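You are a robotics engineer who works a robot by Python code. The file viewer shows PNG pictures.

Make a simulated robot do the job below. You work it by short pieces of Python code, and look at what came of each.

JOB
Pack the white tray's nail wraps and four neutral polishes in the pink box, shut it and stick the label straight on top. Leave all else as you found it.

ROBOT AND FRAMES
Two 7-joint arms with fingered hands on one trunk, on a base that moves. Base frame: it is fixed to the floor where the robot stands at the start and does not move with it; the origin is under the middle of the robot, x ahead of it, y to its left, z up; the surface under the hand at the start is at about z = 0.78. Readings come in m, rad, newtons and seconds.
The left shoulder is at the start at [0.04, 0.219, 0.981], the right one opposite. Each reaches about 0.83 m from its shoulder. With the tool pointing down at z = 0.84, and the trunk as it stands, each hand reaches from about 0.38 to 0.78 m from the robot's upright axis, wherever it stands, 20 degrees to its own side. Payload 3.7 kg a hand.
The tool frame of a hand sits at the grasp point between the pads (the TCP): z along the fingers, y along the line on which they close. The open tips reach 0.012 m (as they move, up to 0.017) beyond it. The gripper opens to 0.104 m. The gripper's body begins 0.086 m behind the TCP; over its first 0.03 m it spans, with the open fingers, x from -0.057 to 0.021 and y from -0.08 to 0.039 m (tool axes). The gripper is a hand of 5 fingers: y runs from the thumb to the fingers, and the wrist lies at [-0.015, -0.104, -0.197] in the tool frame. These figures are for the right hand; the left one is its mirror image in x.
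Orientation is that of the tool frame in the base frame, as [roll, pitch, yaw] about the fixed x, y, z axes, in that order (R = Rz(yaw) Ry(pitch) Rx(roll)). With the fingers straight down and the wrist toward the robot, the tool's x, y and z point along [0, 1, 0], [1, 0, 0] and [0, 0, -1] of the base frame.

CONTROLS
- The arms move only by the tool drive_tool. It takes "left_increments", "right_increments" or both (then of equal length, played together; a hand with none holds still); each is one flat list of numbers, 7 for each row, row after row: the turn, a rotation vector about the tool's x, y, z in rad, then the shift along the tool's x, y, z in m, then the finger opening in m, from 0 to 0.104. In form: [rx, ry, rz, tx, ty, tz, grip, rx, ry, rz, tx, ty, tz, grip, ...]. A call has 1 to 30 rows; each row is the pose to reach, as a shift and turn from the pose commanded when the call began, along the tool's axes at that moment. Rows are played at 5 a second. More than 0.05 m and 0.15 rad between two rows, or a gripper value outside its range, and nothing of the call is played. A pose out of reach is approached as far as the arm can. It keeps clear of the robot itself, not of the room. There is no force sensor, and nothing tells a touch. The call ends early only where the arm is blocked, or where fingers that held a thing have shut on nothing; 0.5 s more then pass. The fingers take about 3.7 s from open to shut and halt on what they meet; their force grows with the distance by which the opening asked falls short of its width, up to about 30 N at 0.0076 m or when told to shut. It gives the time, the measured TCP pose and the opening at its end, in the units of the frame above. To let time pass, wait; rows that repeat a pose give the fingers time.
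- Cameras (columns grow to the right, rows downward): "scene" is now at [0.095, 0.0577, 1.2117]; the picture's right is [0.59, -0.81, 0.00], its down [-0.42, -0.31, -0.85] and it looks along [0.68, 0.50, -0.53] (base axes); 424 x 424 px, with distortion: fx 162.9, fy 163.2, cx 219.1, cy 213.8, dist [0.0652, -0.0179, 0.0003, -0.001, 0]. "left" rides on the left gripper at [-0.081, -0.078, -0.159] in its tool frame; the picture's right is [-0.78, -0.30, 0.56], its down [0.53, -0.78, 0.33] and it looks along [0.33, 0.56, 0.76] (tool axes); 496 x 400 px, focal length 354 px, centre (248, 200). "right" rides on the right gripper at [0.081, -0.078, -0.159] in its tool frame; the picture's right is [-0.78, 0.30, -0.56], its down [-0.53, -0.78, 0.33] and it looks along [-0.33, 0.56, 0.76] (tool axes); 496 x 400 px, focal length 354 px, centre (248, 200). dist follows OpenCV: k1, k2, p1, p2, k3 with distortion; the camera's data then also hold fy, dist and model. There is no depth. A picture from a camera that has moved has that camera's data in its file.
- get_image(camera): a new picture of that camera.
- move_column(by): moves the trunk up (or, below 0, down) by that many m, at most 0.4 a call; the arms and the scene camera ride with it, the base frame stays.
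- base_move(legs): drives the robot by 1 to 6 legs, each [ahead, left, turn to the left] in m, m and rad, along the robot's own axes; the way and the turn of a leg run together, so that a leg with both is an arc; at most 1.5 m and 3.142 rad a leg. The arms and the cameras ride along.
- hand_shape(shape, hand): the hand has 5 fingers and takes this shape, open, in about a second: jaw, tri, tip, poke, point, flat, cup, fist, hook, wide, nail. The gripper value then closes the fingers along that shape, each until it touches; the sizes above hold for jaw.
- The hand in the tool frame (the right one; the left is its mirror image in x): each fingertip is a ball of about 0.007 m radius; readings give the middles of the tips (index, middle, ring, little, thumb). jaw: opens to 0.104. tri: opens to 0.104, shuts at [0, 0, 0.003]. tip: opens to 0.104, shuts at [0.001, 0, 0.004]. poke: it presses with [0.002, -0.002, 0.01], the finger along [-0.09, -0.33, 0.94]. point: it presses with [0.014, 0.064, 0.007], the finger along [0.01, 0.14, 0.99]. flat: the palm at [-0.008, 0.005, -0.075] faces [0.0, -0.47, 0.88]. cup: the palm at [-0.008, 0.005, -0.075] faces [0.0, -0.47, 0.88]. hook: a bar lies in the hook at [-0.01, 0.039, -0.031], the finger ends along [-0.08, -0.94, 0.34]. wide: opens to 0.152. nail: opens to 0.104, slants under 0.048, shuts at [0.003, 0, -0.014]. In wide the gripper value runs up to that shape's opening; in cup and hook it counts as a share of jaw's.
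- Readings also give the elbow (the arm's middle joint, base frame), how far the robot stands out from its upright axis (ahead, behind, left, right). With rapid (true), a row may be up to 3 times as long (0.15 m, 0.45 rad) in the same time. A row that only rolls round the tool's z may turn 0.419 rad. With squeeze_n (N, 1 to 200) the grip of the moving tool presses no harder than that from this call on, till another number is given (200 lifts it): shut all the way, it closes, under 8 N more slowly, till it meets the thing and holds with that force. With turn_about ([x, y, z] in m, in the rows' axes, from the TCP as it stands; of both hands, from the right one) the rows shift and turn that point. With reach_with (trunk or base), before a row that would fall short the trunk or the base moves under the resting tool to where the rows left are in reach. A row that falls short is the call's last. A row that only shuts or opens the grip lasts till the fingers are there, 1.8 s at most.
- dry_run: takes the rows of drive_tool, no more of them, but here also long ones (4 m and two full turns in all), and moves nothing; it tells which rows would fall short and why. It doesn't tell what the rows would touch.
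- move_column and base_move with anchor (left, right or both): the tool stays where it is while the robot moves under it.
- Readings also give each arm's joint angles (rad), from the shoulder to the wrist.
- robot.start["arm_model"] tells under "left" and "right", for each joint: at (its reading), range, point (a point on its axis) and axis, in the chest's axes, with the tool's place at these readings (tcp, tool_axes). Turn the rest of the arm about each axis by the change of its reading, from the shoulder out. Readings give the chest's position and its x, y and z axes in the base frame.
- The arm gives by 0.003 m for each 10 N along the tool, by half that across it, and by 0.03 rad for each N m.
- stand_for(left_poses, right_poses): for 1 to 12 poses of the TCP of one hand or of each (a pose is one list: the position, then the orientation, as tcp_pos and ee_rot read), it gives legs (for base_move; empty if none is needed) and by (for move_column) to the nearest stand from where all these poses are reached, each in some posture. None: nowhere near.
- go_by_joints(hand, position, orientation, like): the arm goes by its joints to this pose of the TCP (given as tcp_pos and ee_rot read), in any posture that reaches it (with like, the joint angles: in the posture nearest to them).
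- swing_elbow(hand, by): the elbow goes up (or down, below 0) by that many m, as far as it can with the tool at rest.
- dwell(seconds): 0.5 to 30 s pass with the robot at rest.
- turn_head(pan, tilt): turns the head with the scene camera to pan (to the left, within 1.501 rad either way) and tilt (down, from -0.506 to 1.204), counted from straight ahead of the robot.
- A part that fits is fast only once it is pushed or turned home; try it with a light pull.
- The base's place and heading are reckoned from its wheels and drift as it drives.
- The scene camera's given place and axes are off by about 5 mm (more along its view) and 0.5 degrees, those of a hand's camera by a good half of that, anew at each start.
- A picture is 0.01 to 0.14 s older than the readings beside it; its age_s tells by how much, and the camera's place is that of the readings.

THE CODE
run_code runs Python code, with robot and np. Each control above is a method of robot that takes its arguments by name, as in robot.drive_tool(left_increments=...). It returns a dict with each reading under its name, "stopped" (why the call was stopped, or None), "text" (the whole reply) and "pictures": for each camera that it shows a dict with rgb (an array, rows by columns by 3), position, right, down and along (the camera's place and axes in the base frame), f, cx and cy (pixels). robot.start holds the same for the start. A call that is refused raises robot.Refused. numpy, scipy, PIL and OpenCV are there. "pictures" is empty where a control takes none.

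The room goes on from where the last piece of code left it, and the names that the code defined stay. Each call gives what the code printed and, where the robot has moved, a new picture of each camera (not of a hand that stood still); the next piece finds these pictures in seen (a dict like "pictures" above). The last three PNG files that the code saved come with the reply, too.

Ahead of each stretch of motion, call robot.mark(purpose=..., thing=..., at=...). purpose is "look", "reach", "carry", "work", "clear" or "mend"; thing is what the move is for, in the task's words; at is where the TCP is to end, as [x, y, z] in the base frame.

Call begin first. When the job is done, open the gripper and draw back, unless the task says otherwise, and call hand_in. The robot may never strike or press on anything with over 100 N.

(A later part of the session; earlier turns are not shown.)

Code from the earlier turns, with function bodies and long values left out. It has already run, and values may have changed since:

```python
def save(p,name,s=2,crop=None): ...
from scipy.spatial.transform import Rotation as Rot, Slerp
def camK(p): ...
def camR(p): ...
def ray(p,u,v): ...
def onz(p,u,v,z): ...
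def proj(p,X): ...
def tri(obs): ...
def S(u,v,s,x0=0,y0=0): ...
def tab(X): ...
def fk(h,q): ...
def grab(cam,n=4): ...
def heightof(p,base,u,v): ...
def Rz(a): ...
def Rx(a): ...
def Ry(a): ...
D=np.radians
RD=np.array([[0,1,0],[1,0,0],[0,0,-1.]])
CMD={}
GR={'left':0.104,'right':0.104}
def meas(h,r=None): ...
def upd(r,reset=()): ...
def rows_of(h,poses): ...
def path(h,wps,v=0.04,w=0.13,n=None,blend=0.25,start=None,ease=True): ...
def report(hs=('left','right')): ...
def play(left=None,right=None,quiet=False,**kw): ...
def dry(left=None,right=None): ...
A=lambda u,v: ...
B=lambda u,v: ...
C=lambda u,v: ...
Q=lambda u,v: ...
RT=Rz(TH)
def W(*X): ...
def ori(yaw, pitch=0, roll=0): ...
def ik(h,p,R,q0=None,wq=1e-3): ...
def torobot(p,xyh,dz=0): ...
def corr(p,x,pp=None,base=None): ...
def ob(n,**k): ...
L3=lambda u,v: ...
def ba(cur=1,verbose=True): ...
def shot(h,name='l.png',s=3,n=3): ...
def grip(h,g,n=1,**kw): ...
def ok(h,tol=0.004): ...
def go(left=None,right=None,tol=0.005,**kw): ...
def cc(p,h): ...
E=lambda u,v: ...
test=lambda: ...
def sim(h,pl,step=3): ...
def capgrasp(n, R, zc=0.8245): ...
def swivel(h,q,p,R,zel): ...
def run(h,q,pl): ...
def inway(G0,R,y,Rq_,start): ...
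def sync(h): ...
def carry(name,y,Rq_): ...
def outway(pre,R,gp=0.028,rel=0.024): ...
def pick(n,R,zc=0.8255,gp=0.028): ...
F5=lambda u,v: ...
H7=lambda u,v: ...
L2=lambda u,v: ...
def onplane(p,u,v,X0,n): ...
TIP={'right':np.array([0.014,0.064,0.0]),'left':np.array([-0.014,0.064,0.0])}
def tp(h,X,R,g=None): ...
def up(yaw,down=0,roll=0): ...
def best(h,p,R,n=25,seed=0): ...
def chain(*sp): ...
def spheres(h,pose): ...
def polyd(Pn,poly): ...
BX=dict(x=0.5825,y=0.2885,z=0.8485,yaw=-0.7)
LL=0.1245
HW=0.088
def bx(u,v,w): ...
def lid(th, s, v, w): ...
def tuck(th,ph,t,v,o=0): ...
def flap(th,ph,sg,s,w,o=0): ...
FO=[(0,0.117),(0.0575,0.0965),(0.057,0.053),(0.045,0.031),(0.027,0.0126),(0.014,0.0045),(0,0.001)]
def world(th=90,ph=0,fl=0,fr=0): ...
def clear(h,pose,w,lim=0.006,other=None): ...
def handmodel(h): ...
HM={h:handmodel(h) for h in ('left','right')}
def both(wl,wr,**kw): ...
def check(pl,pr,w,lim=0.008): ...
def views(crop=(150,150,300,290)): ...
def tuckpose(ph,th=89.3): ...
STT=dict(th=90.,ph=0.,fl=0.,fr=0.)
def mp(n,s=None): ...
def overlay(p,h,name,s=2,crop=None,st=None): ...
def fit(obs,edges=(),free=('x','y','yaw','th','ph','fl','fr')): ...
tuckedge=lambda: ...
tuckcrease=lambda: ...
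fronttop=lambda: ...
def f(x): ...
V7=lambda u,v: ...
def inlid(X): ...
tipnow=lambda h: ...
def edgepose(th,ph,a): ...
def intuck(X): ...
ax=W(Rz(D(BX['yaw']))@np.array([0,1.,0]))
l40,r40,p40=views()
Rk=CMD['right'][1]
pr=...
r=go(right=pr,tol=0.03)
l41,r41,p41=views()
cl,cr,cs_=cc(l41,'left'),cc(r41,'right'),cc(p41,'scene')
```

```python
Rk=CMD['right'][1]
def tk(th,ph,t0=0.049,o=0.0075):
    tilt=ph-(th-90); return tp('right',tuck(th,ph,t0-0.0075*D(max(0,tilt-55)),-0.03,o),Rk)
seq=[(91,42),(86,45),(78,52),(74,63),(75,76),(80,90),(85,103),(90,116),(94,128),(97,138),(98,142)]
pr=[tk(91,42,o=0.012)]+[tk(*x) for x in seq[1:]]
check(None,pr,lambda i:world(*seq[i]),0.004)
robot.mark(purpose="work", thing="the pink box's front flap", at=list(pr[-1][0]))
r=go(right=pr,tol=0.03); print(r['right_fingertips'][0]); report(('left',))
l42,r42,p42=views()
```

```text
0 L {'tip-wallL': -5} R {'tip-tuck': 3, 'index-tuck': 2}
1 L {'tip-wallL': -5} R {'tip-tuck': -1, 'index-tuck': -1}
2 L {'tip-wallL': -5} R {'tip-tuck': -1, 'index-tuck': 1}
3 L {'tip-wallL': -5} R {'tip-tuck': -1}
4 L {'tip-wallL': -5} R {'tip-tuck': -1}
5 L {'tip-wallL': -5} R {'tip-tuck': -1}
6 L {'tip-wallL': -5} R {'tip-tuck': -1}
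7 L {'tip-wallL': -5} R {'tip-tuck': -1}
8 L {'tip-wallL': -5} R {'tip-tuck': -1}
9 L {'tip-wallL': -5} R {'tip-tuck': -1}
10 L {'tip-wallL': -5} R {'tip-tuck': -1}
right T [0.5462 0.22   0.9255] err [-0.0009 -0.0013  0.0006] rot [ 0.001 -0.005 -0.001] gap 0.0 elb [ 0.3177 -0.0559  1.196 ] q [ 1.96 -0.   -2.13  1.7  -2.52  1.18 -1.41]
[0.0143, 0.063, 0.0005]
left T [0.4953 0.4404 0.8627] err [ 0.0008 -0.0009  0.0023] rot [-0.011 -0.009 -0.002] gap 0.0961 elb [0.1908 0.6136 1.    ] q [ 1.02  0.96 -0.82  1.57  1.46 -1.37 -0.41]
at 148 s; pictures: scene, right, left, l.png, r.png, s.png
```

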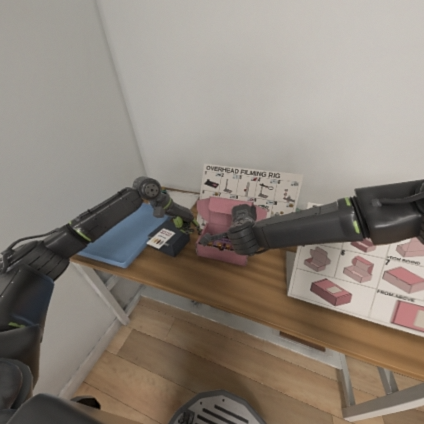

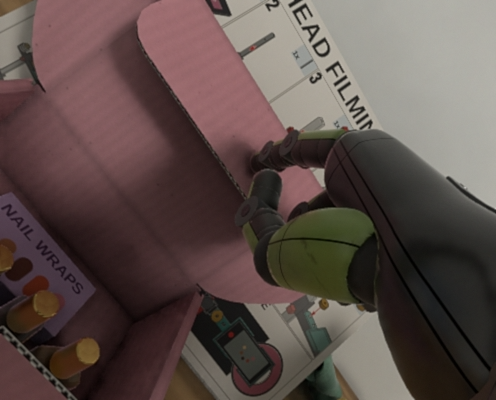

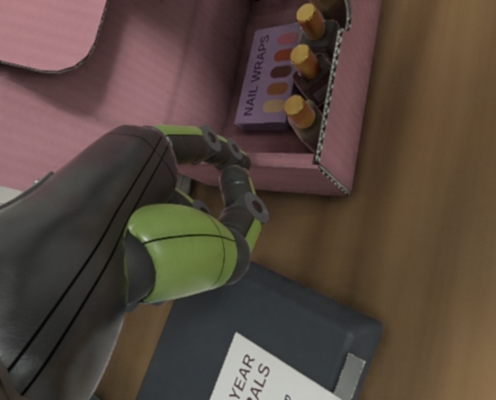

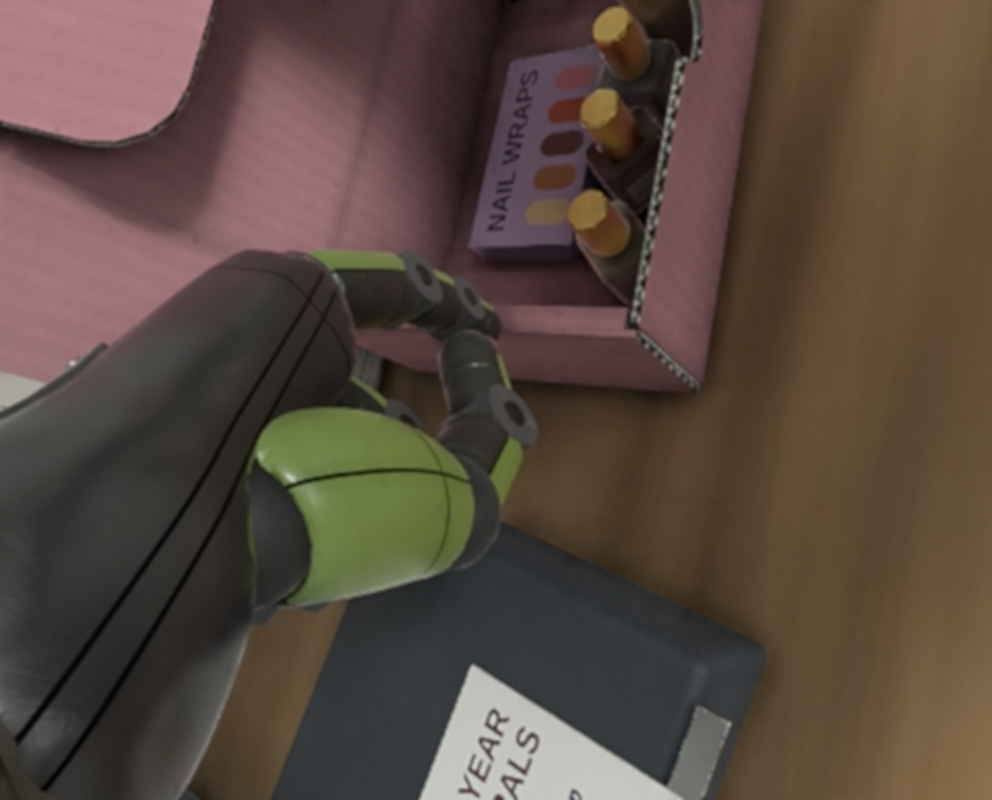

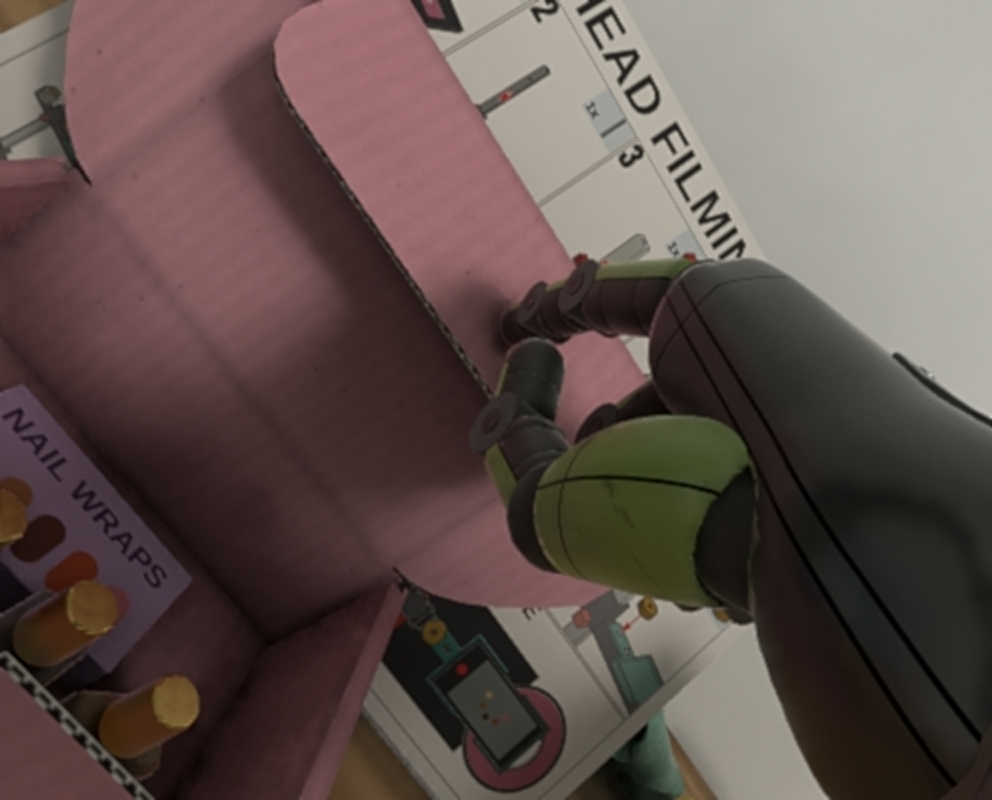

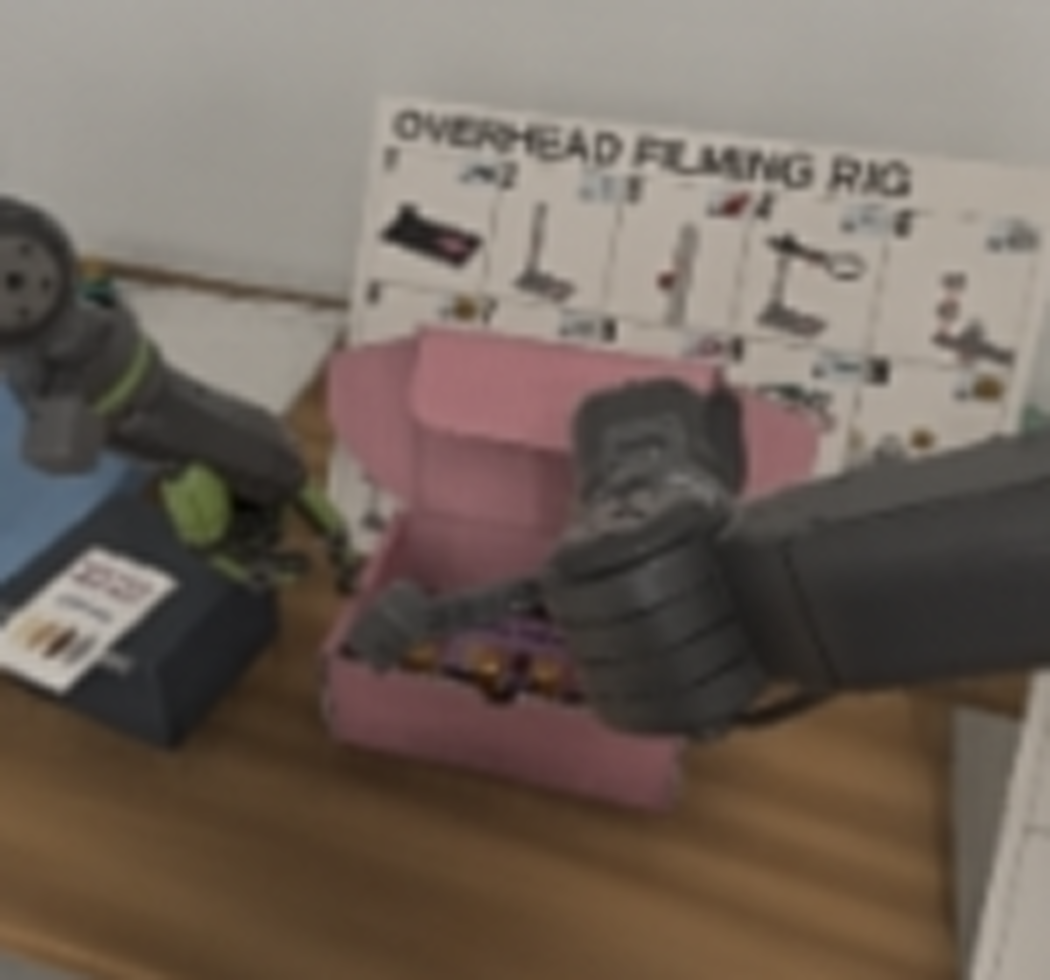

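```python
cl,cr,cs_=cc(l42,'left'),cc(r42,'right'),cc(p42,'scene'); STT.update(th=98,ph=140)
fit([(cr,'BtR',L2(407,594)),(cr,'BtL',L2(62,158)),(cl,'notchL',L2(680,62)),(cl,'FtL',L2(632,335)),(cl,'FbL',L2(697,391)),(cs_,'FbL',V7(333,740)),(cs_,'FtL',V7(327,648)),(cs_,'FbR',V7(676,810)),(cs_,'flapL',V7(330,355)),(cs_,'flapR',V7(822,427))],
    [(cr,tuckedge,L2(310,135)),(cr,tuckedge,L2(480,380)),(cs_,tuckedge,V7(510,443)),(cl,tuckedge,L2(209,20)),(cr,tuckcrease,L2(512,168)),(cs_,tuckcrease,V7(560,347))],free=('x','y','yaw','th','ph'))
print('right tip t,v,o',intuck(tipnow('right')), tipnow('right'))
```

```text
{'x': 0.6113, 'y': 0.2875, 'yaw': 1.7495, 'th': 96.5889, 'ph': 131.6667} res [-1.5 -0.  -1.3  3.8 -1.  -2.6 -0.3  0.6 -0.4  0.3 -0.4 -1.  -1.2  0.6 -0.7 -0.1 -1.3  0.5 -0.3  0.7  0.6 -0.1  0.2 -0.7  2.6  0.3]
right tip t,v,o [ 0.039  -0.0318  0.0006] [0.5943 0.2553 0.9502]
at 148 s; pictures: none, as the robot has not moved
```

```python
pr=[tk(100,149),tk(102,156),tk(103,160)]
r=go(right=pr,tol=0.03); print(r['right_fingertips'][0]); r43=shot('right','a.png',2); p43=grab('scene'); l43=shot('left',None); save(p43,'b.png',7,(150,150,300,290))
```

```text
right T [0.5636 0.223  0.9194] err [-0.0013  0.0008  0.0019] rot [ 0.004 -0.006  0.004] gap 0.0959 elb [ 0.32   -0.0525  1.1874] q [ 1.93 -0.02 -2.15  1.62 -2.54  1.13 -1.43]
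[0.0143, 0.0624, -0.0001]
at 149 s; pictures: scene, right, left, a.png, b.png
```

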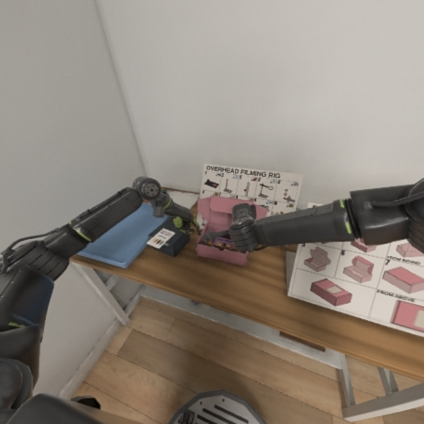

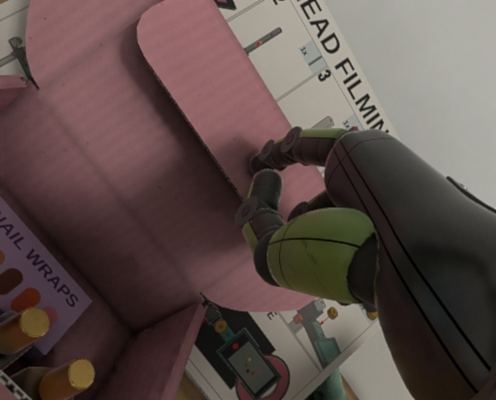

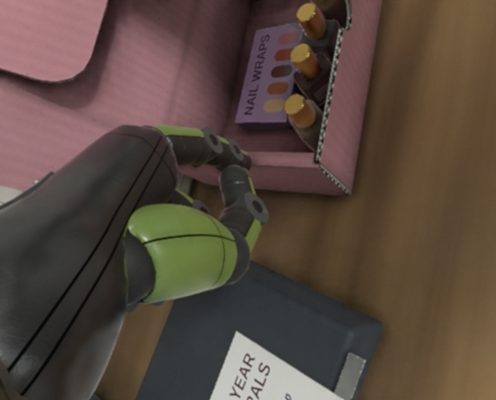

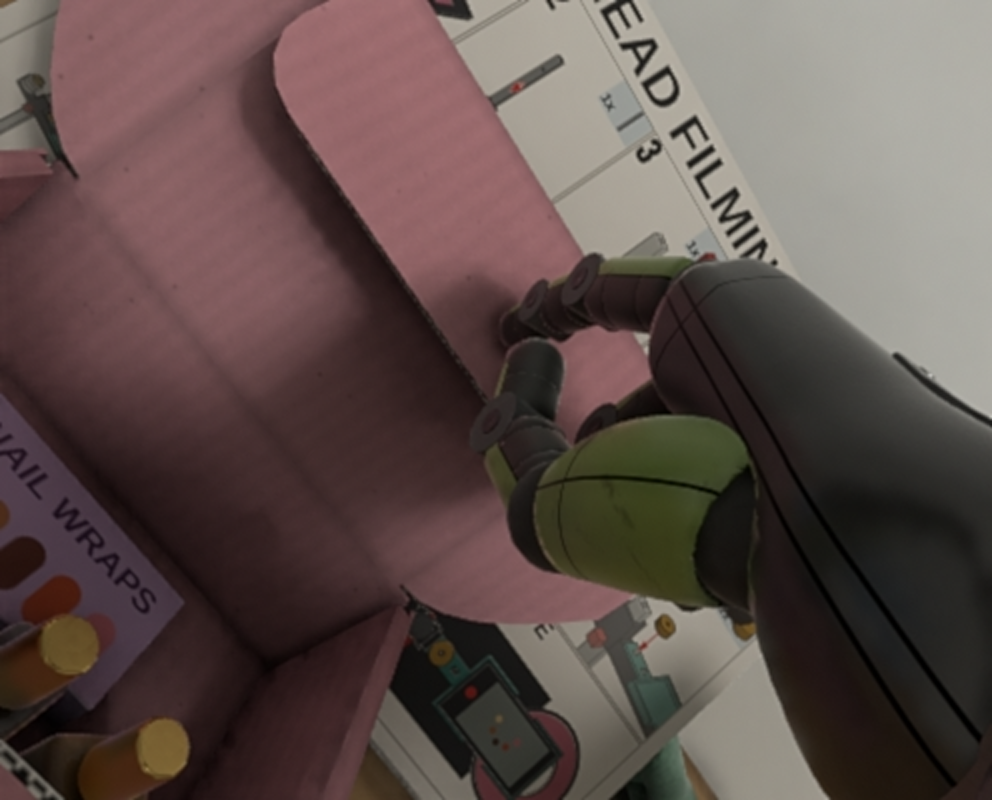

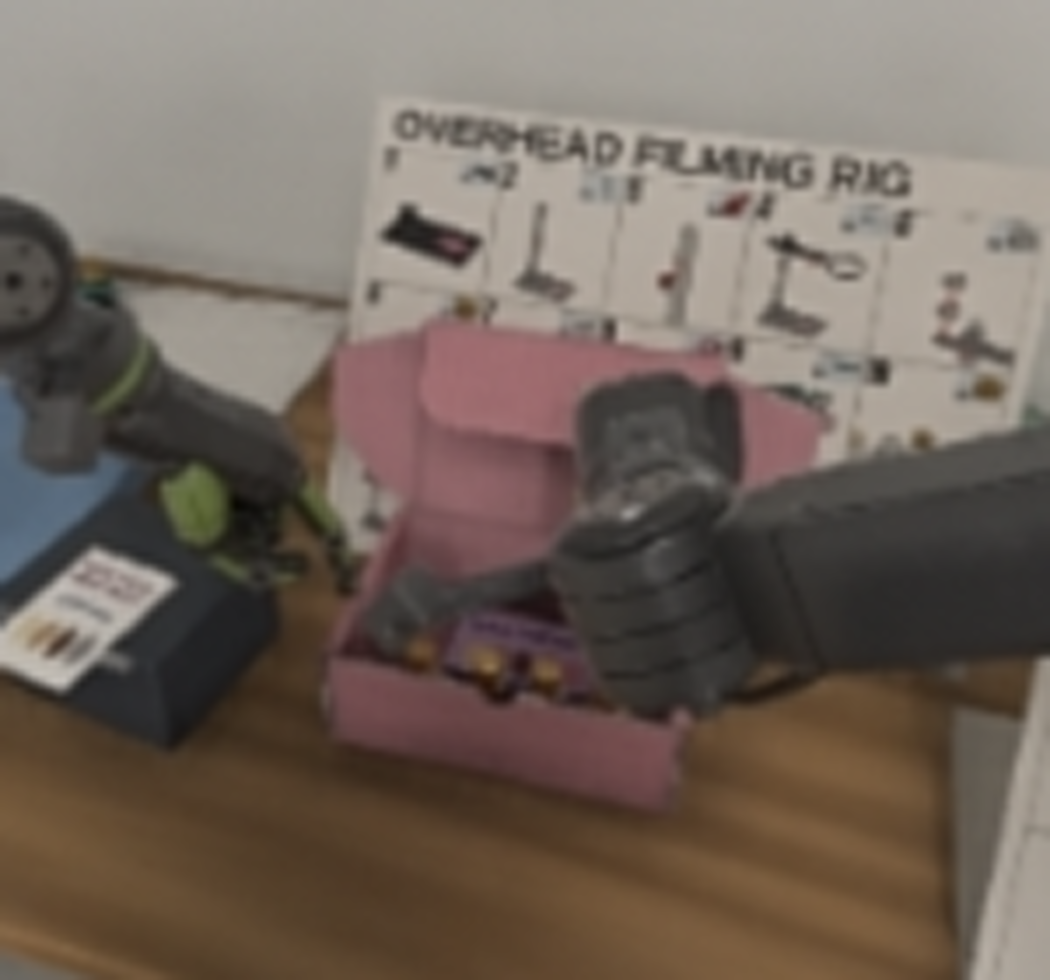

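```python
for m in HM.values():
    sgn=np.sign(m['tip'][0,0]); m['index']=np.array(chain((0.014*sgn,0.061,-0.009,0.007),(0.0135*sgn,0.0587,-0.018,0.0075),(0.012*sgn,0.0497,-0.043,0.008),(0.010*sgn,0.026,-0.084,0.013)))
RF0=ori(8,-15)
pr=[tk(101,154),tk(96,138),tk(92,118),tk(91,98,o=0.010)]
pr+=path('right',[tp('right',(0.570,0.25,1.008),ori(14,30)),tp('right',(0.60,0.185,1.015),ori(10,5)),tp('right',flap(92,0,-1,0.125,0.048,0.02),RF0),tp('right',flap(92,0,-1,0.081,0.048,0.018),RF0)],v=0.03,w=0.125,start=pr[-1],blend=0.2)
check(None,pr[4:],world(92,75),0.006); sim('right',pr,4)
robot.mark(purpose="reach", thing="the pink box's right side flap", at=list(pr[-1][0]))
r=go(right=pr,tol=0.01)
l44,r44,p44=views()
```

```text
0 L {'tip-wallL': -5, 'index-wallL': 4} R {'tip-tuck': -3, 'index-tuck': -8}
1 L {'tip-wallL': -5, 'index-wallL': 4} R {'tip-tuck': -4, 'index-tuck': 0}
2 L {'tip-wallL': -5, 'index-wallL': 4} R {}
3 L {'tip-wallL': -5, 'index-wallL': 4} R {}
4 L {'tip-wallL': -5, 'index-wallL': 4} R {}
5 L {'tip-wallL': -5, 'index-wallL': 4} R {}
6 L {'tip-wallL': -5, 'index-wallL': 4} R {}
7 L {'tip-wallL': -5, 'index-wallL': 4} R {}
8 L {'tip-wallL': -5, 'index-wallL': 4} R {}
9 L {'tip-wallL': -5, 'index-wallL': 4} R {}
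10 L {'tip-wallL': -5, 'index-wallL': 4} R {}
11 L {'tip-wallL': -5, 'index-wallL': 4} R {'thumb-flapR': 4}
[0.559 0.222 0.92 ] [ 1.93 -0.02 -2.14  1.63 -2.52  1.15 -1.43] 0.0 elb [ 0.32  -0.051  1.191] wr [0.373 0.196 1.042] cam [0.392 0.289 0.995]
[0.521 0.221 0.956] [ 2.02  0.03 -2.07  1.79 -2.46  1.23 -1.39] 0.0 elb [ 0.31  -0.066  1.22 ] wr [0.336 0.19  1.078] cam [0.355 0.285 1.035]
[0.53  0.192 0.993] [ 2.06  0.23 -1.94  1.75 -2.16  1.05 -1.54] 0.0 elb [ 0.3   -0.128  1.229] wr [0.377 0.143 1.149] cam [0.393 0.245 1.121]
[0.572 0.137 0.994] [ 1.93  0.17 -1.8   1.14 -1.51  1.25 -2.31] 0.0 elb [ 0.317 -0.111  1.197] wr [0.508 0.112 1.207] cam [0.513 0.21  1.164]
[0.577 0.13  0.945] [ 1.84  0.15 -1.82  1.06 -1.5   1.24 -2.36] 0.0 elb [ 0.326 -0.103  1.17 ] wr [0.53  0.108 1.163] cam [0.532 0.205 1.119]
right T [0.5773 0.1292 0.9485] err [ 0.0003 -0.0006  0.0031] rot [-0.005  0.004  0.005] gap 0.0959 elb [ 0.3208 -0.0997  1.1815] q [ 1.88  0.14 -1.88  1.06 -1.44  1.22 -2.38]
at 154 s; pictures: scene, right, l.png, r.png, s.png
```

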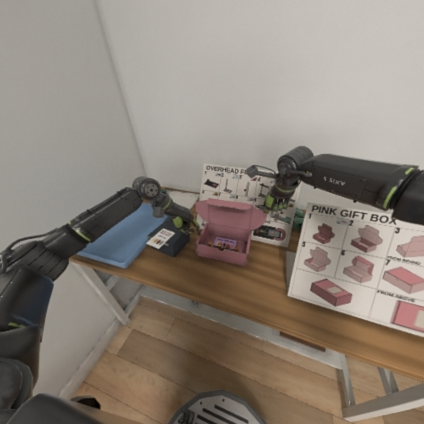

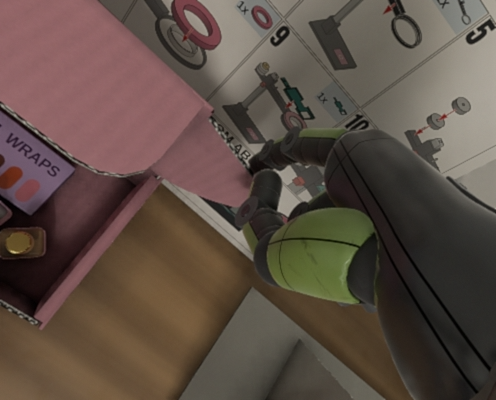

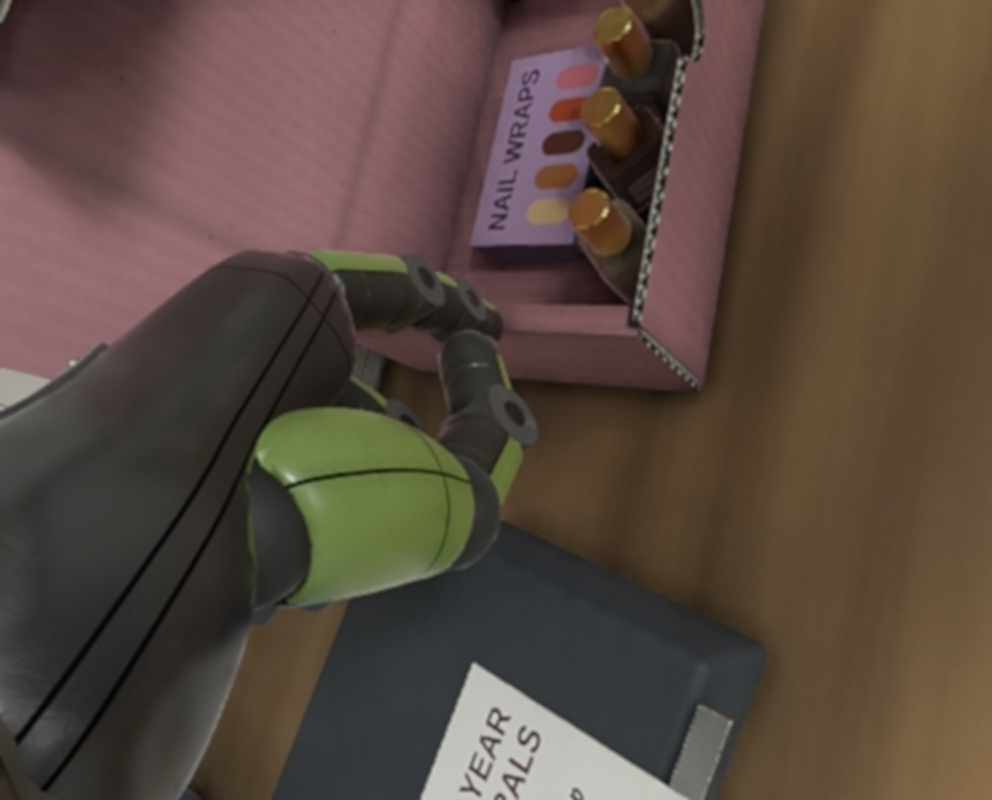

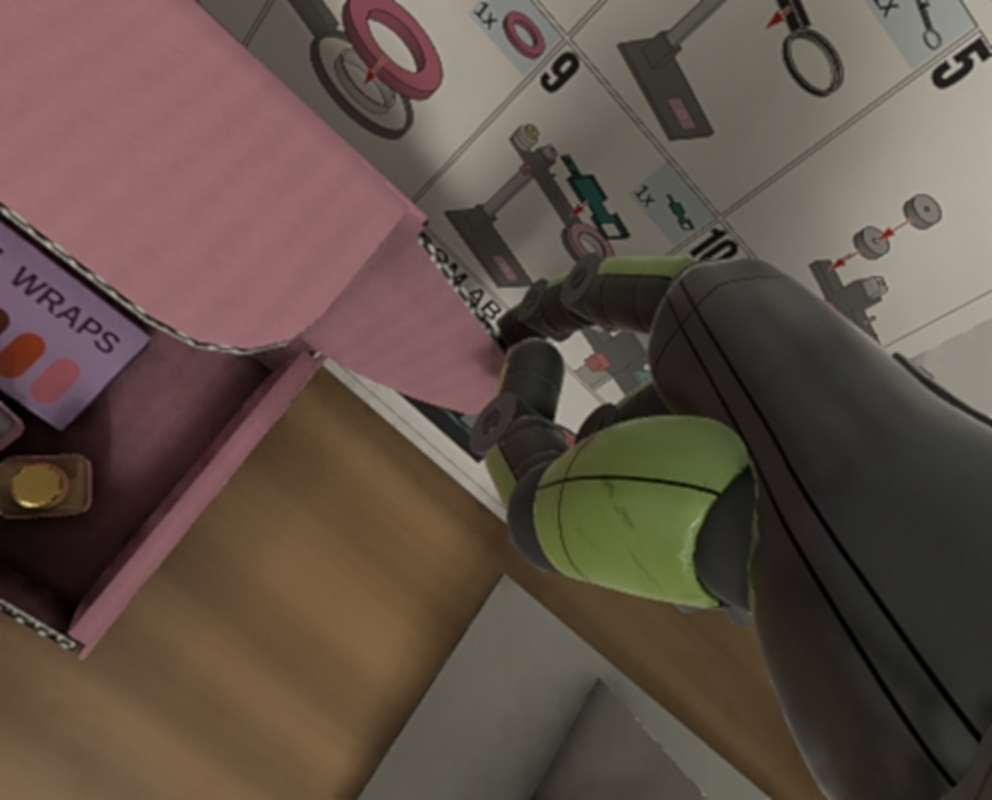

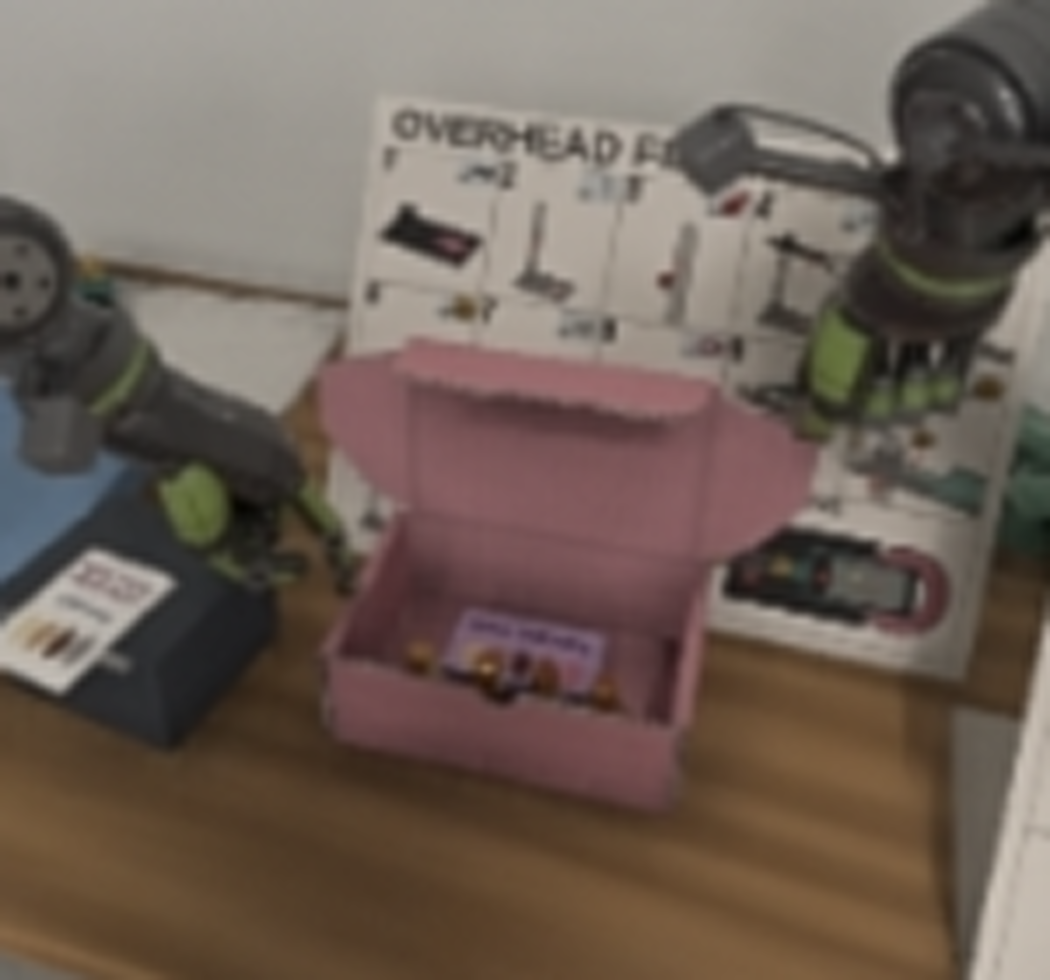

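```python
cl,cr,cs_=cc(l44,'left'),cc(r44,'right'),cc(p44,'scene'); STT.update(th=91,ph=85)
fit([(cr,'BtR',L2(325,360)),(cr,'FtR',L2(83,661)),(cr,'lidR',L2(428,220)),(cl,'notchL',L2(680,60)),(cl,'FtL',L2(634,333)),(cl,'FbL',L2(698,391)),(cs_,'FbL',V7(333,740)),(cs_,'FtL',V7(325,648)),(cs_,'FbR',V7(676,810)),(cs_,'flapL',V7(318,367)),(cs_,'lidL',V7(407,338)),(cs_,'lidR',V7(722,384))],
    [(cr,tuckedge,L2(10,215)),(cr,tuckedge,L2(140,315)),(cs_,tuckedge,V7(540,400)),(cs_,tuckedge,V7(620,415))],free=('x','y','yaw','th','ph'))
print(inlid(tipnow('right')))
def flapseq(h,seq,oris,s0=0.081,w0=0.047):
    sg=1 if h=='left' else -1; out=[]
    for (th,a) in seq:
        o=[np.interp(a,[x[0] for x in oris],[x[k] for x in oris]) for k in (1,2,3)]
        R=ori(BX['yaw']-sg*o[0],o[1],-sg*o[2])
        out.append(tp(h,flap(th,a,sg,np.interp(a,[0,60,130],[s0,s0-0.001,s0-0.008]),w0-0.006*D(a),np.interp(a,[0,30],[0.0095,0.0078])),R))
    return out
fseq=[(88,1),(83,8),(78,18),(76,30),(77,44),(80,58),(83,72),(86,86),(89,100),(92,114),(95,128),(98,141),(101,152),(102,158)]
FOR=[(0,6,-15,0),(18,6,-14,0),(60,10,-2,0),(100,16,17,0),(140,18,32,0),(160,18,34,0)]
pr=flapseq('right',fseq,FOR)
check(None,pr,lambda i:world(fseq[i][0],STT['ph'],0,fseq[i][1]),0.008); sim('right',pr,4); dry(right=pr)
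```

```text
{'x': 0.6104, 'y': 0.2885, 'yaw': 1.6149, 'th': 92.2889, 'ph': 85.0508} res [-0.6 -0.2  1.7 -1.7  1.5  2.7  0.9 -0.7  0.2  3.   0.4  1.6 -0.9 -0.8 -1.3  0.7 -1.1  0.1 -0.6 -0.4 -0.3 -0.3 -0.8 -0.5 -0.  -0.4  0.9  0.5]
[ 0.0843 -0.1372 -0.0173]
0 L {'tip-wallL': -5, 'index-wallL': 4} R {'tip-flapR': 1, 'index-flapR': 1}
1 L {'tip-wallL': -5, 'index-wallL': 4} R {'tip-flapR': 0, 'index-flapR': 1}
2 L {'tip-wallL': -5, 'index-wallL': 4} R {'tip-flapR': 0, 'index-flapR': 1}
3 L {'tip-wallL': -5, 'index-wallL': 4} R {'tip-flapR': -1, 'index-flapR': 0}
4 L {'tip-wallL': -5, 'index-wallL': 4} R {'tip-flapR': -1, 'index-flapR': 0}
5 L {'tip-wallL': -5, 'index-wallL': 4} R {'tip-flapR': -1, 'index-flapR': -1}
6 L {'tip-wallL': -5, 'index-wallL': 4} R {'tip-flapR': -1, 'index-flapR': -1, 'thumb-flapR': 5}
7 L {'tip-wallL': -5, 'index-wallL': 4} R {'tip-flapR': 0, 'index-flapR': 0, 'thumb-flapR': 8}
8 L {'tip-wallL': -5, 'index-wallL': 4} R {'tip-flapR': 0, 'index-flapR': 2}
9 L {'tip-wallL': -5, 'index-wallL': 4} R {'tip-flapR': 0, 'index-flapR': 4}
10 L {'tip-wallL': -5, 'index-wallL': 4} R {'tip-flapR': 0, 'index-flapR': 5}
11 L {'tip-wallL': -5, 'index-wallL': 4} R {'tip-flapR': 0, 'index-flapR': 7}
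12 L {'tip-wallL': -5, 'index-wallL': 4} R {'tip-flapR': 0, 'index-flapR': 8}
13 L {'tip-wallL': -5, 'index-wallL': 4} R {'tip-flapR': 0, 'index-flapR': 8}
[0.561 0.132 0.946] [ 1.9   0.17 -1.89  1.17 -1.46  1.21 -2.29] 0.0 elb [ 0.321 -0.111  1.186] wr [0.513 0.11  1.164] cam [0.516 0.207 1.12 ]
[0.512 0.139 0.929] [ 1.96  0.29 -1.95  1.59 -1.7   1.08 -1.95] 0.0 elb [ 0.309 -0.147  1.201] wr [0.435 0.11  1.137] cam [0.44  0.208 1.096]
[0.52  0.166 0.905] [ 1.86  0.34 -1.99  1.86 -2.44  0.99 -1.5 ] 0.0 elb [ 0.315 -0.164  1.168] wr [0.374 0.104 1.063] cam [0.38  0.207 1.034]
[0.559 0.193 0.889] [ 2.08 -0.04 -2.49  1.76 -2.81  0.9  -0.72] 0.0103 elb [ 0.305 -0.051  1.229] wr [0.38  0.125 1.005] cam [0.389 0.218 0.98 ]
[0.564 0.195 0.888] [ 2.08 -0.07 -2.52  1.74 -2.81  0.89 -0.68] 0.0114 elb [ 0.304 -0.041  1.23 ] wr [0.383 0.127 1.003] cam [0.392 0.22  0.977]
right hand would fall short: row 12, 13, 14 (row 12: joint 5 at its end (1 is at the shoulder); short by 0.004 m and 0.017 rad; another posture of the arm reaches the last pose; with reach_with the robot looks for a place from which the rows are in reach)
right fingertips at the last pose, as now bent (base frame): [[0.542, 0.356, 0.923], [0.48, 0.288, 0.932], [0.483, 0.272, 0.935], [0.487, 0.261, 0.938], [0.505, 0.336, 0.927]]
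at 154 s; pictures: scene
```

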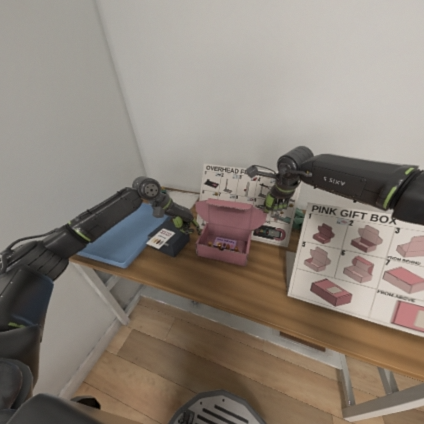

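```python
import inspect
report()
l,r,s=views()
```

```text
left T [0.4955 0.4408 0.8634] err [ 0.001  -0.0006  0.003 ] rot [-0.012 -0.009 -0.001] gap 0.0 elb [0.192  0.6189 1.0033] q [ 1.02  0.96 -0.82  1.58  1.47 -1.37 -0.41]
right T [0.5773 0.1292 0.9485] err [ 0.0003 -0.0006  0.0031] rot [-0.005  0.004  0.005] gap 0.0959 elb [ 0.3208 -0.0997  1.1815] q [ 1.88  0.14 -1.88  1.06 -1.44  1.22 -2.38]
at 154 s; pictures: l.png, r.png, s.png
```

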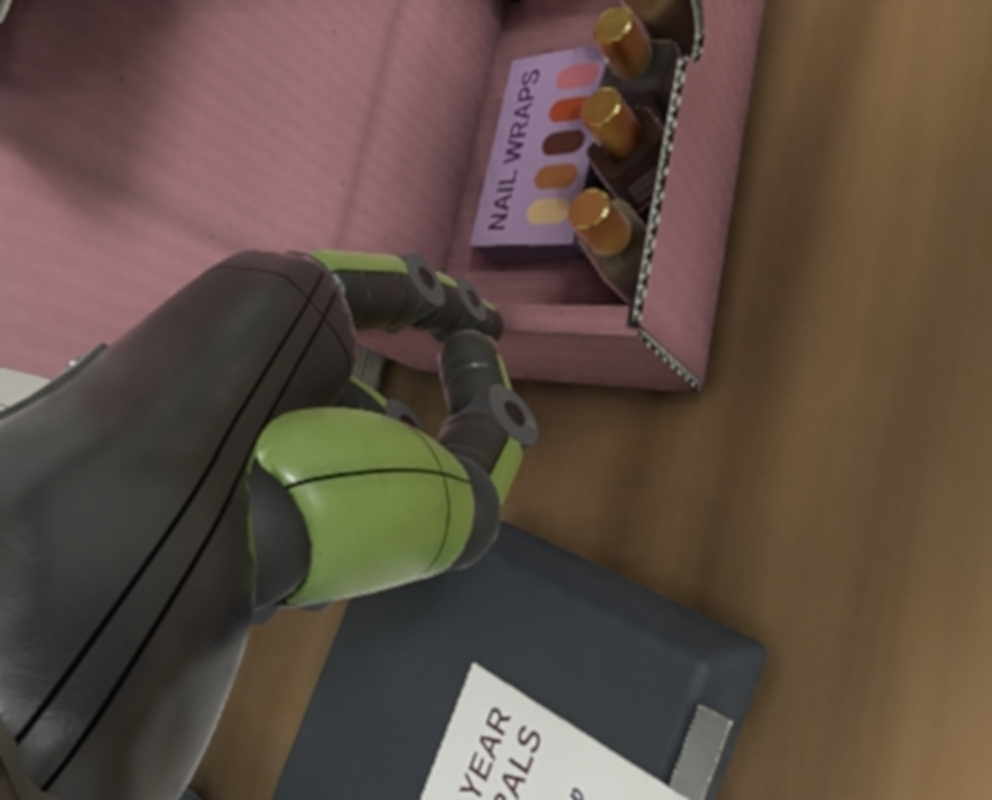

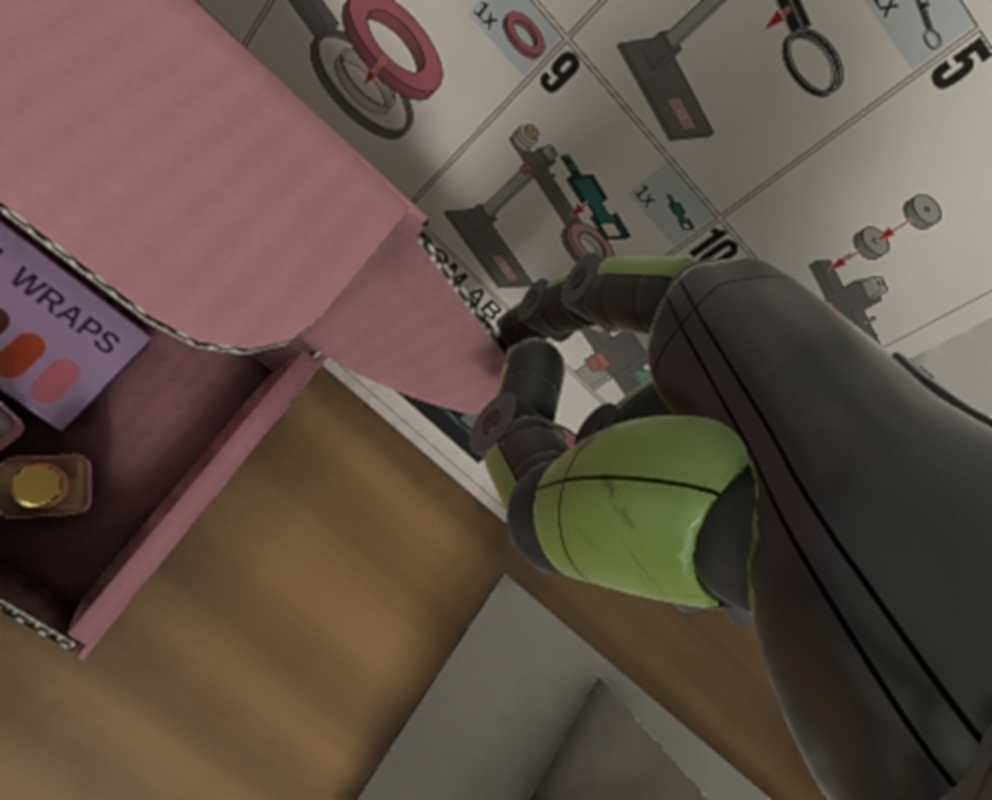

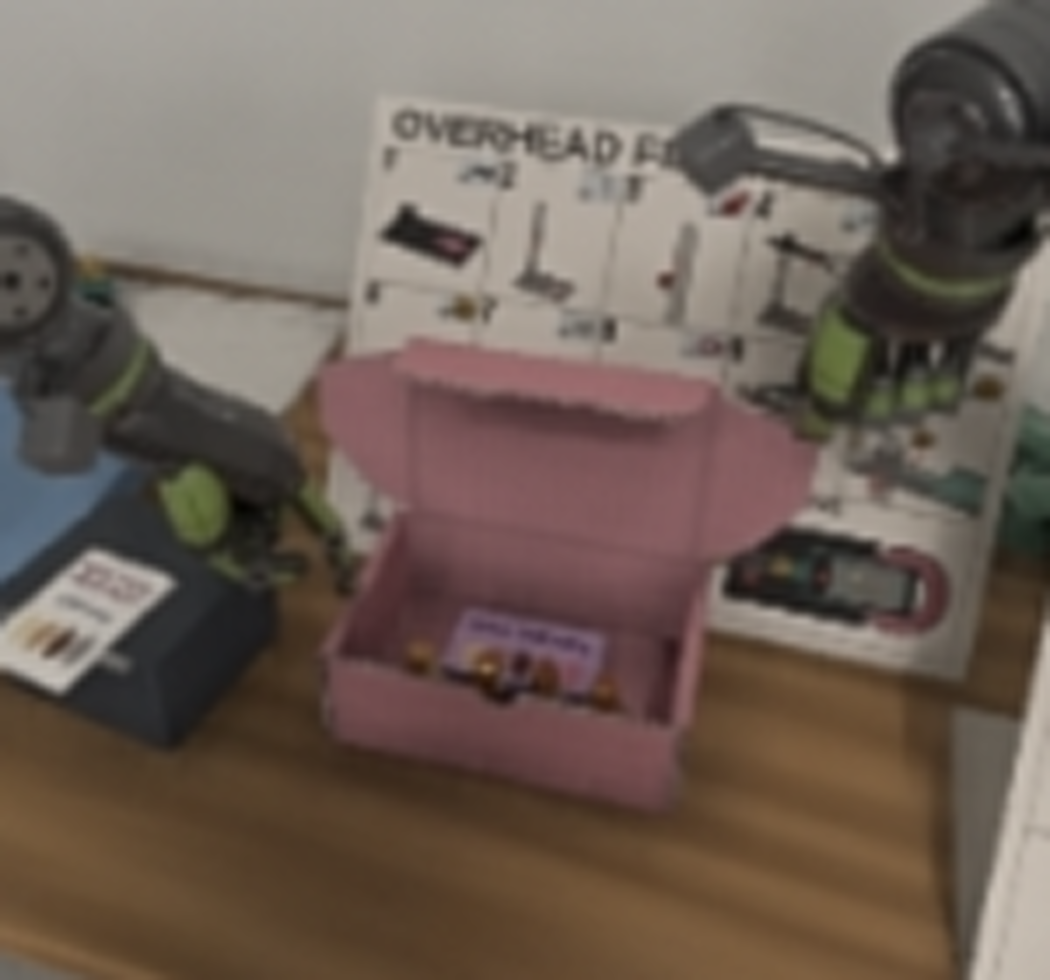

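```python
print(FO, HW, LL, TIP, GR)
for FOR in ([(0,6,-15,0),(18,6,-14,0),(60,12,-3,0),(100,22,12,0),(140,32,21,0),(160,34,22,0)],
            [(0,6,-15,0),(18,6,-14,0),(60,12,-3,0),(100,22,13,3),(140,28,24,6),(160,30,26,6)],
            [(0,6,-15,0),(18,6,-14,0),(60,10,-3,0),(100,16,13,0),(140,18,24,0),(160,18,25,0)]):
    pr=flapseq('right',fseq,FOR)
    print(FOR)
    check(None,pr,lambda i:world(fseq[i][0],85,0,fseq[i][1]),0.005)
    dry(right=pr)
```

```text
[(0, 0.117), (0.0575, 0.0965), (0.057, 0.053), (0.045, 0.031), (0.027, 0.0126), (0.014, 0.0045), (0, 0.001)] 0.088 0.1245 {'right': array([0.014, 0.064, 0.   ]), 'left': array([-0.014,  0.064,  0.   ])} {'left': np.float64(0.104), 'right': np.float64(0.104)}
[(0, 6, -15, 0), (18, 6, -14, 0), (60, 12, -3, 0), (100, 22, 12, 0), (140, 32, 21, 0), (160, 34, 22, 0)]
0 L {'tip-wallL': -5, 'index-wallL': 4} R {'tip-flapR': 1, 'index-flapR': 1}
1 L {'tip-wallL': -5, 'index-wallL': 4} R {'tip-flapR': 0, 'index-flapR': 1}
2 L {'tip-wallL': -5, 'index-wallL': 4} R {'tip-flapR': 0, 'index-flapR': 1}
3 L {'tip-wallL': -5, 'index-wallL': 4} R {'tip-flapR': -1, 'index-flapR': 1}
4 L {'tip-wallL': -5, 'index-wallL': 4} R {'tip-flapR': -1, 'index-flapR': 0}
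5 L {'tip-wallL': -5, 'index-wallL': 4} R {'tip-flapR': -1, 'index-flapR': 0}
6 L {'tip-wallL': -5, 'index-wallL': 4} R {'tip-flapR': -1, 'index-flapR': 0}
7 L {'tip-wallL': -5, 'index-wallL': 4} R {'tip-flapR': 0, 'index-flapR': 1}
8 L {'tip-wallL': -5, 'index-wallL': 4} R {'tip-flapR': 0, 'index-flapR': 2}
9 L {'tip-wallL': -5, 'index-wallL': 4} R {'tip-flapR': 0, 'index-flapR': 4}
10 L {'tip-wallL': -5, 'index-wallL': 4} R {'tip-flapR': 0}
11 L {'tip-wallL': -5, 'index-wallL': 4} R {'tip-flapR': 0}
12 L {'tip-wallL': -5, 'index-wallL': 4} R {'tip-flapR': 0}
13 L {'tip-wallL': -5, 'index-wallL': 4} R {'tip-flapR': 0}
every row is in reach
right fingertips at the last pose, as now bent (base frame): [[0.542, 0.355, 0.923], [0.503, 0.276, 0.95], [0.511, 0.262, 0.955], [0.519, 0.253, 0.958], [0.513, 0.328, 0.936]]
[(0, 6, -15, 0), (18, 6, -14, 0), (60, 12, -3, 0), (100, 22, 13, 3), (140, 28, 24, 6), (160, 30, 26, 6)]
0 L {'tip-wallL': -5, 'index-wallL': 4} R {'tip-flapR': 1, 'index-flapR': 1}
1 L {'tip-wallL': -5, 'index-wallL': 4} R {'tip-flapR': 0, 'index-flapR': 1}
2 L {'tip-wallL': -5, 'index-wallL': 4} R {'tip-flapR': 0, 'index-flapR': 1}
3 L {'tip-wallL': -5, 'index-wallL': 4} R {'tip-flapR': -1, 'index-flapR': 1}
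4 L {'tip-wallL': -5, 'index-wallL': 4} R {'tip-flapR': -1, 'index-flapR': 0}
5 L {'tip-wallL': -5, 'index-wallL': 4} R {'tip-flapR': -1, 'index-flapR': 0}
6 L {'tip-wallL': -5, 'index-wallL': 4} R {'tip-flapR': -1, 'index-flapR': 0}
7 L {'tip-wallL': -5, 'index-wallL': 4} R {'tip-flapR': 0, 'index-flapR': 1}
8 L {'tip-wallL': -5, 'index-wallL': 4} R {'tip-flapR': 0, 'index-flapR': 2}
9 L {'tip-wallL': -5, 'index-wallL': 4} R {'tip-flapR': 0, 'index-flapR': 4}
10 L {'tip-wallL': -5, 'index-wallL': 4} R {'tip-flapR': 0}
11 L {'tip-wallL': -5, 'index-wallL': 4} R {'tip-flapR': 0}
12 L {'tip-wallL': -5, 'index-wallL': 4} R {'tip-flapR': 0}
13 L {'tip-wallL': -5, 'index-wallL': 4} R {'tip-flapR': 0}
every row is in reach
right fingertips at the last pose, as now bent (base frame): [[0.542, 0.356, 0.923], [0.501, 0.274, 0.942], [0.509, 0.26, 0.944], [0.517, 0.25, 0.947], [0.513, 0.327, 0.933]]
[(0, 6, -15, 0), (18, 6, -14, 0), (60, 10, -3, 0), (100, 16, 13, 0), (140, 18, 24, 0), (160, 18, 25, 0)]
0 L {'tip-wallL': -5, 'index-wallL': 4} R {'tip-flapR': 1, 'index-flapR': 1}
1 L {'tip-wallL': -5, 'index-wallL': 4} R {'tip-flapR': 0, 'index-flapR': 1}
2 L {'tip-wallL': -5, 'index-wallL': 4} R {'tip-flapR': 0, 'index-flapR': 1}
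3 L {'tip-wallL': -5, 'index-wallL': 4} R {'tip-flapR': -1, 'index-flapR': 1}
4 L {'tip-wallL': -5, 'index-wallL': 4} R {'tip-flapR': -1, 'index-flapR': 0}
5 L {'tip-wallL': -5, 'index-wallL': 4} R {'tip-flapR': -1, 'index-flapR': -1}
6 L {'tip-wallL': -5, 'index-wallL': 4} R {'tip-flapR': -1, 'index-flapR': -1}
7 L {'tip-wallL': -5, 'index-wallL': 4} R {'tip-flapR': 0, 'index-flapR': 0}
8 L {'tip-wallL': -5, 'index-wallL': 4} R {'tip-flapR': 0, 'index-flapR': 2}
9 L {'tip-wallL': -5, 'index-wallL': 4} R {'tip-flapR': 0, 'index-flapR': 3}
10 L {'tip-wallL': -5, 'index-wallL': 4} R {'tip-flapR': 0, 'index-flapR': 5}
11 L {'tip-wallL': -5, 'index-wallL': 4} R {'tip-flapR': 0}
12 L {'tip-wallL': -5, 'index-wallL': 4} R {'tip-flapR': 0}
13 L {'tip-wallL': -5, 'index-wallL': 4} R {'tip-flapR': 0}
every row is in reach
right fingertips at the last pose, as now bent (base frame): [[0.542, 0.356, 0.923], [0.481, 0.289, 0.946], [0.485, 0.274, 0.95], [0.49, 0.263, 0.953], [0.506, 0.337, 0.934]]
at 154 s; pictures: scene
```

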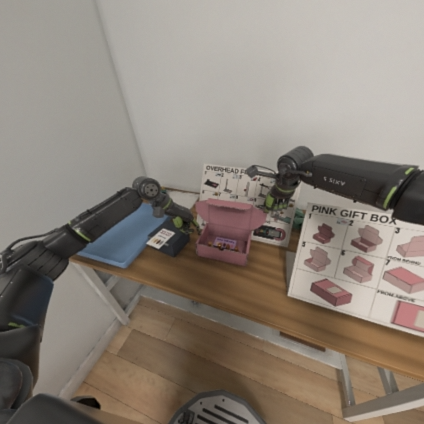

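```python
FOR=[(0,6,-15,0),(18,6,-14,0),(60,12,-3,0),(100,20,12,0),(140,28,22,0),(160,30,23,0)]
pr=flapseq('right',fseq,FOR)
robot.mark(purpose="work",thing="right dust flap of the pink box",at=list(map(float,pr[-1][0])))
go(right=pr[:8],tol=0.03)
l,r,s=views()
```

```text
right T [0.5161 0.1546 0.9177] err [ 0.0012 -0.0006  0.0021] rot [ 0.002 -0.002 -0.007] gap 0.0 elb [ 0.3032 -0.1611  1.2007] q [ 1.97  0.33 -2.03  1.78 -2.07  0.89 -1.74]
at 156 s; pictures: scene, right, left, l.png, r.png, s.png
```

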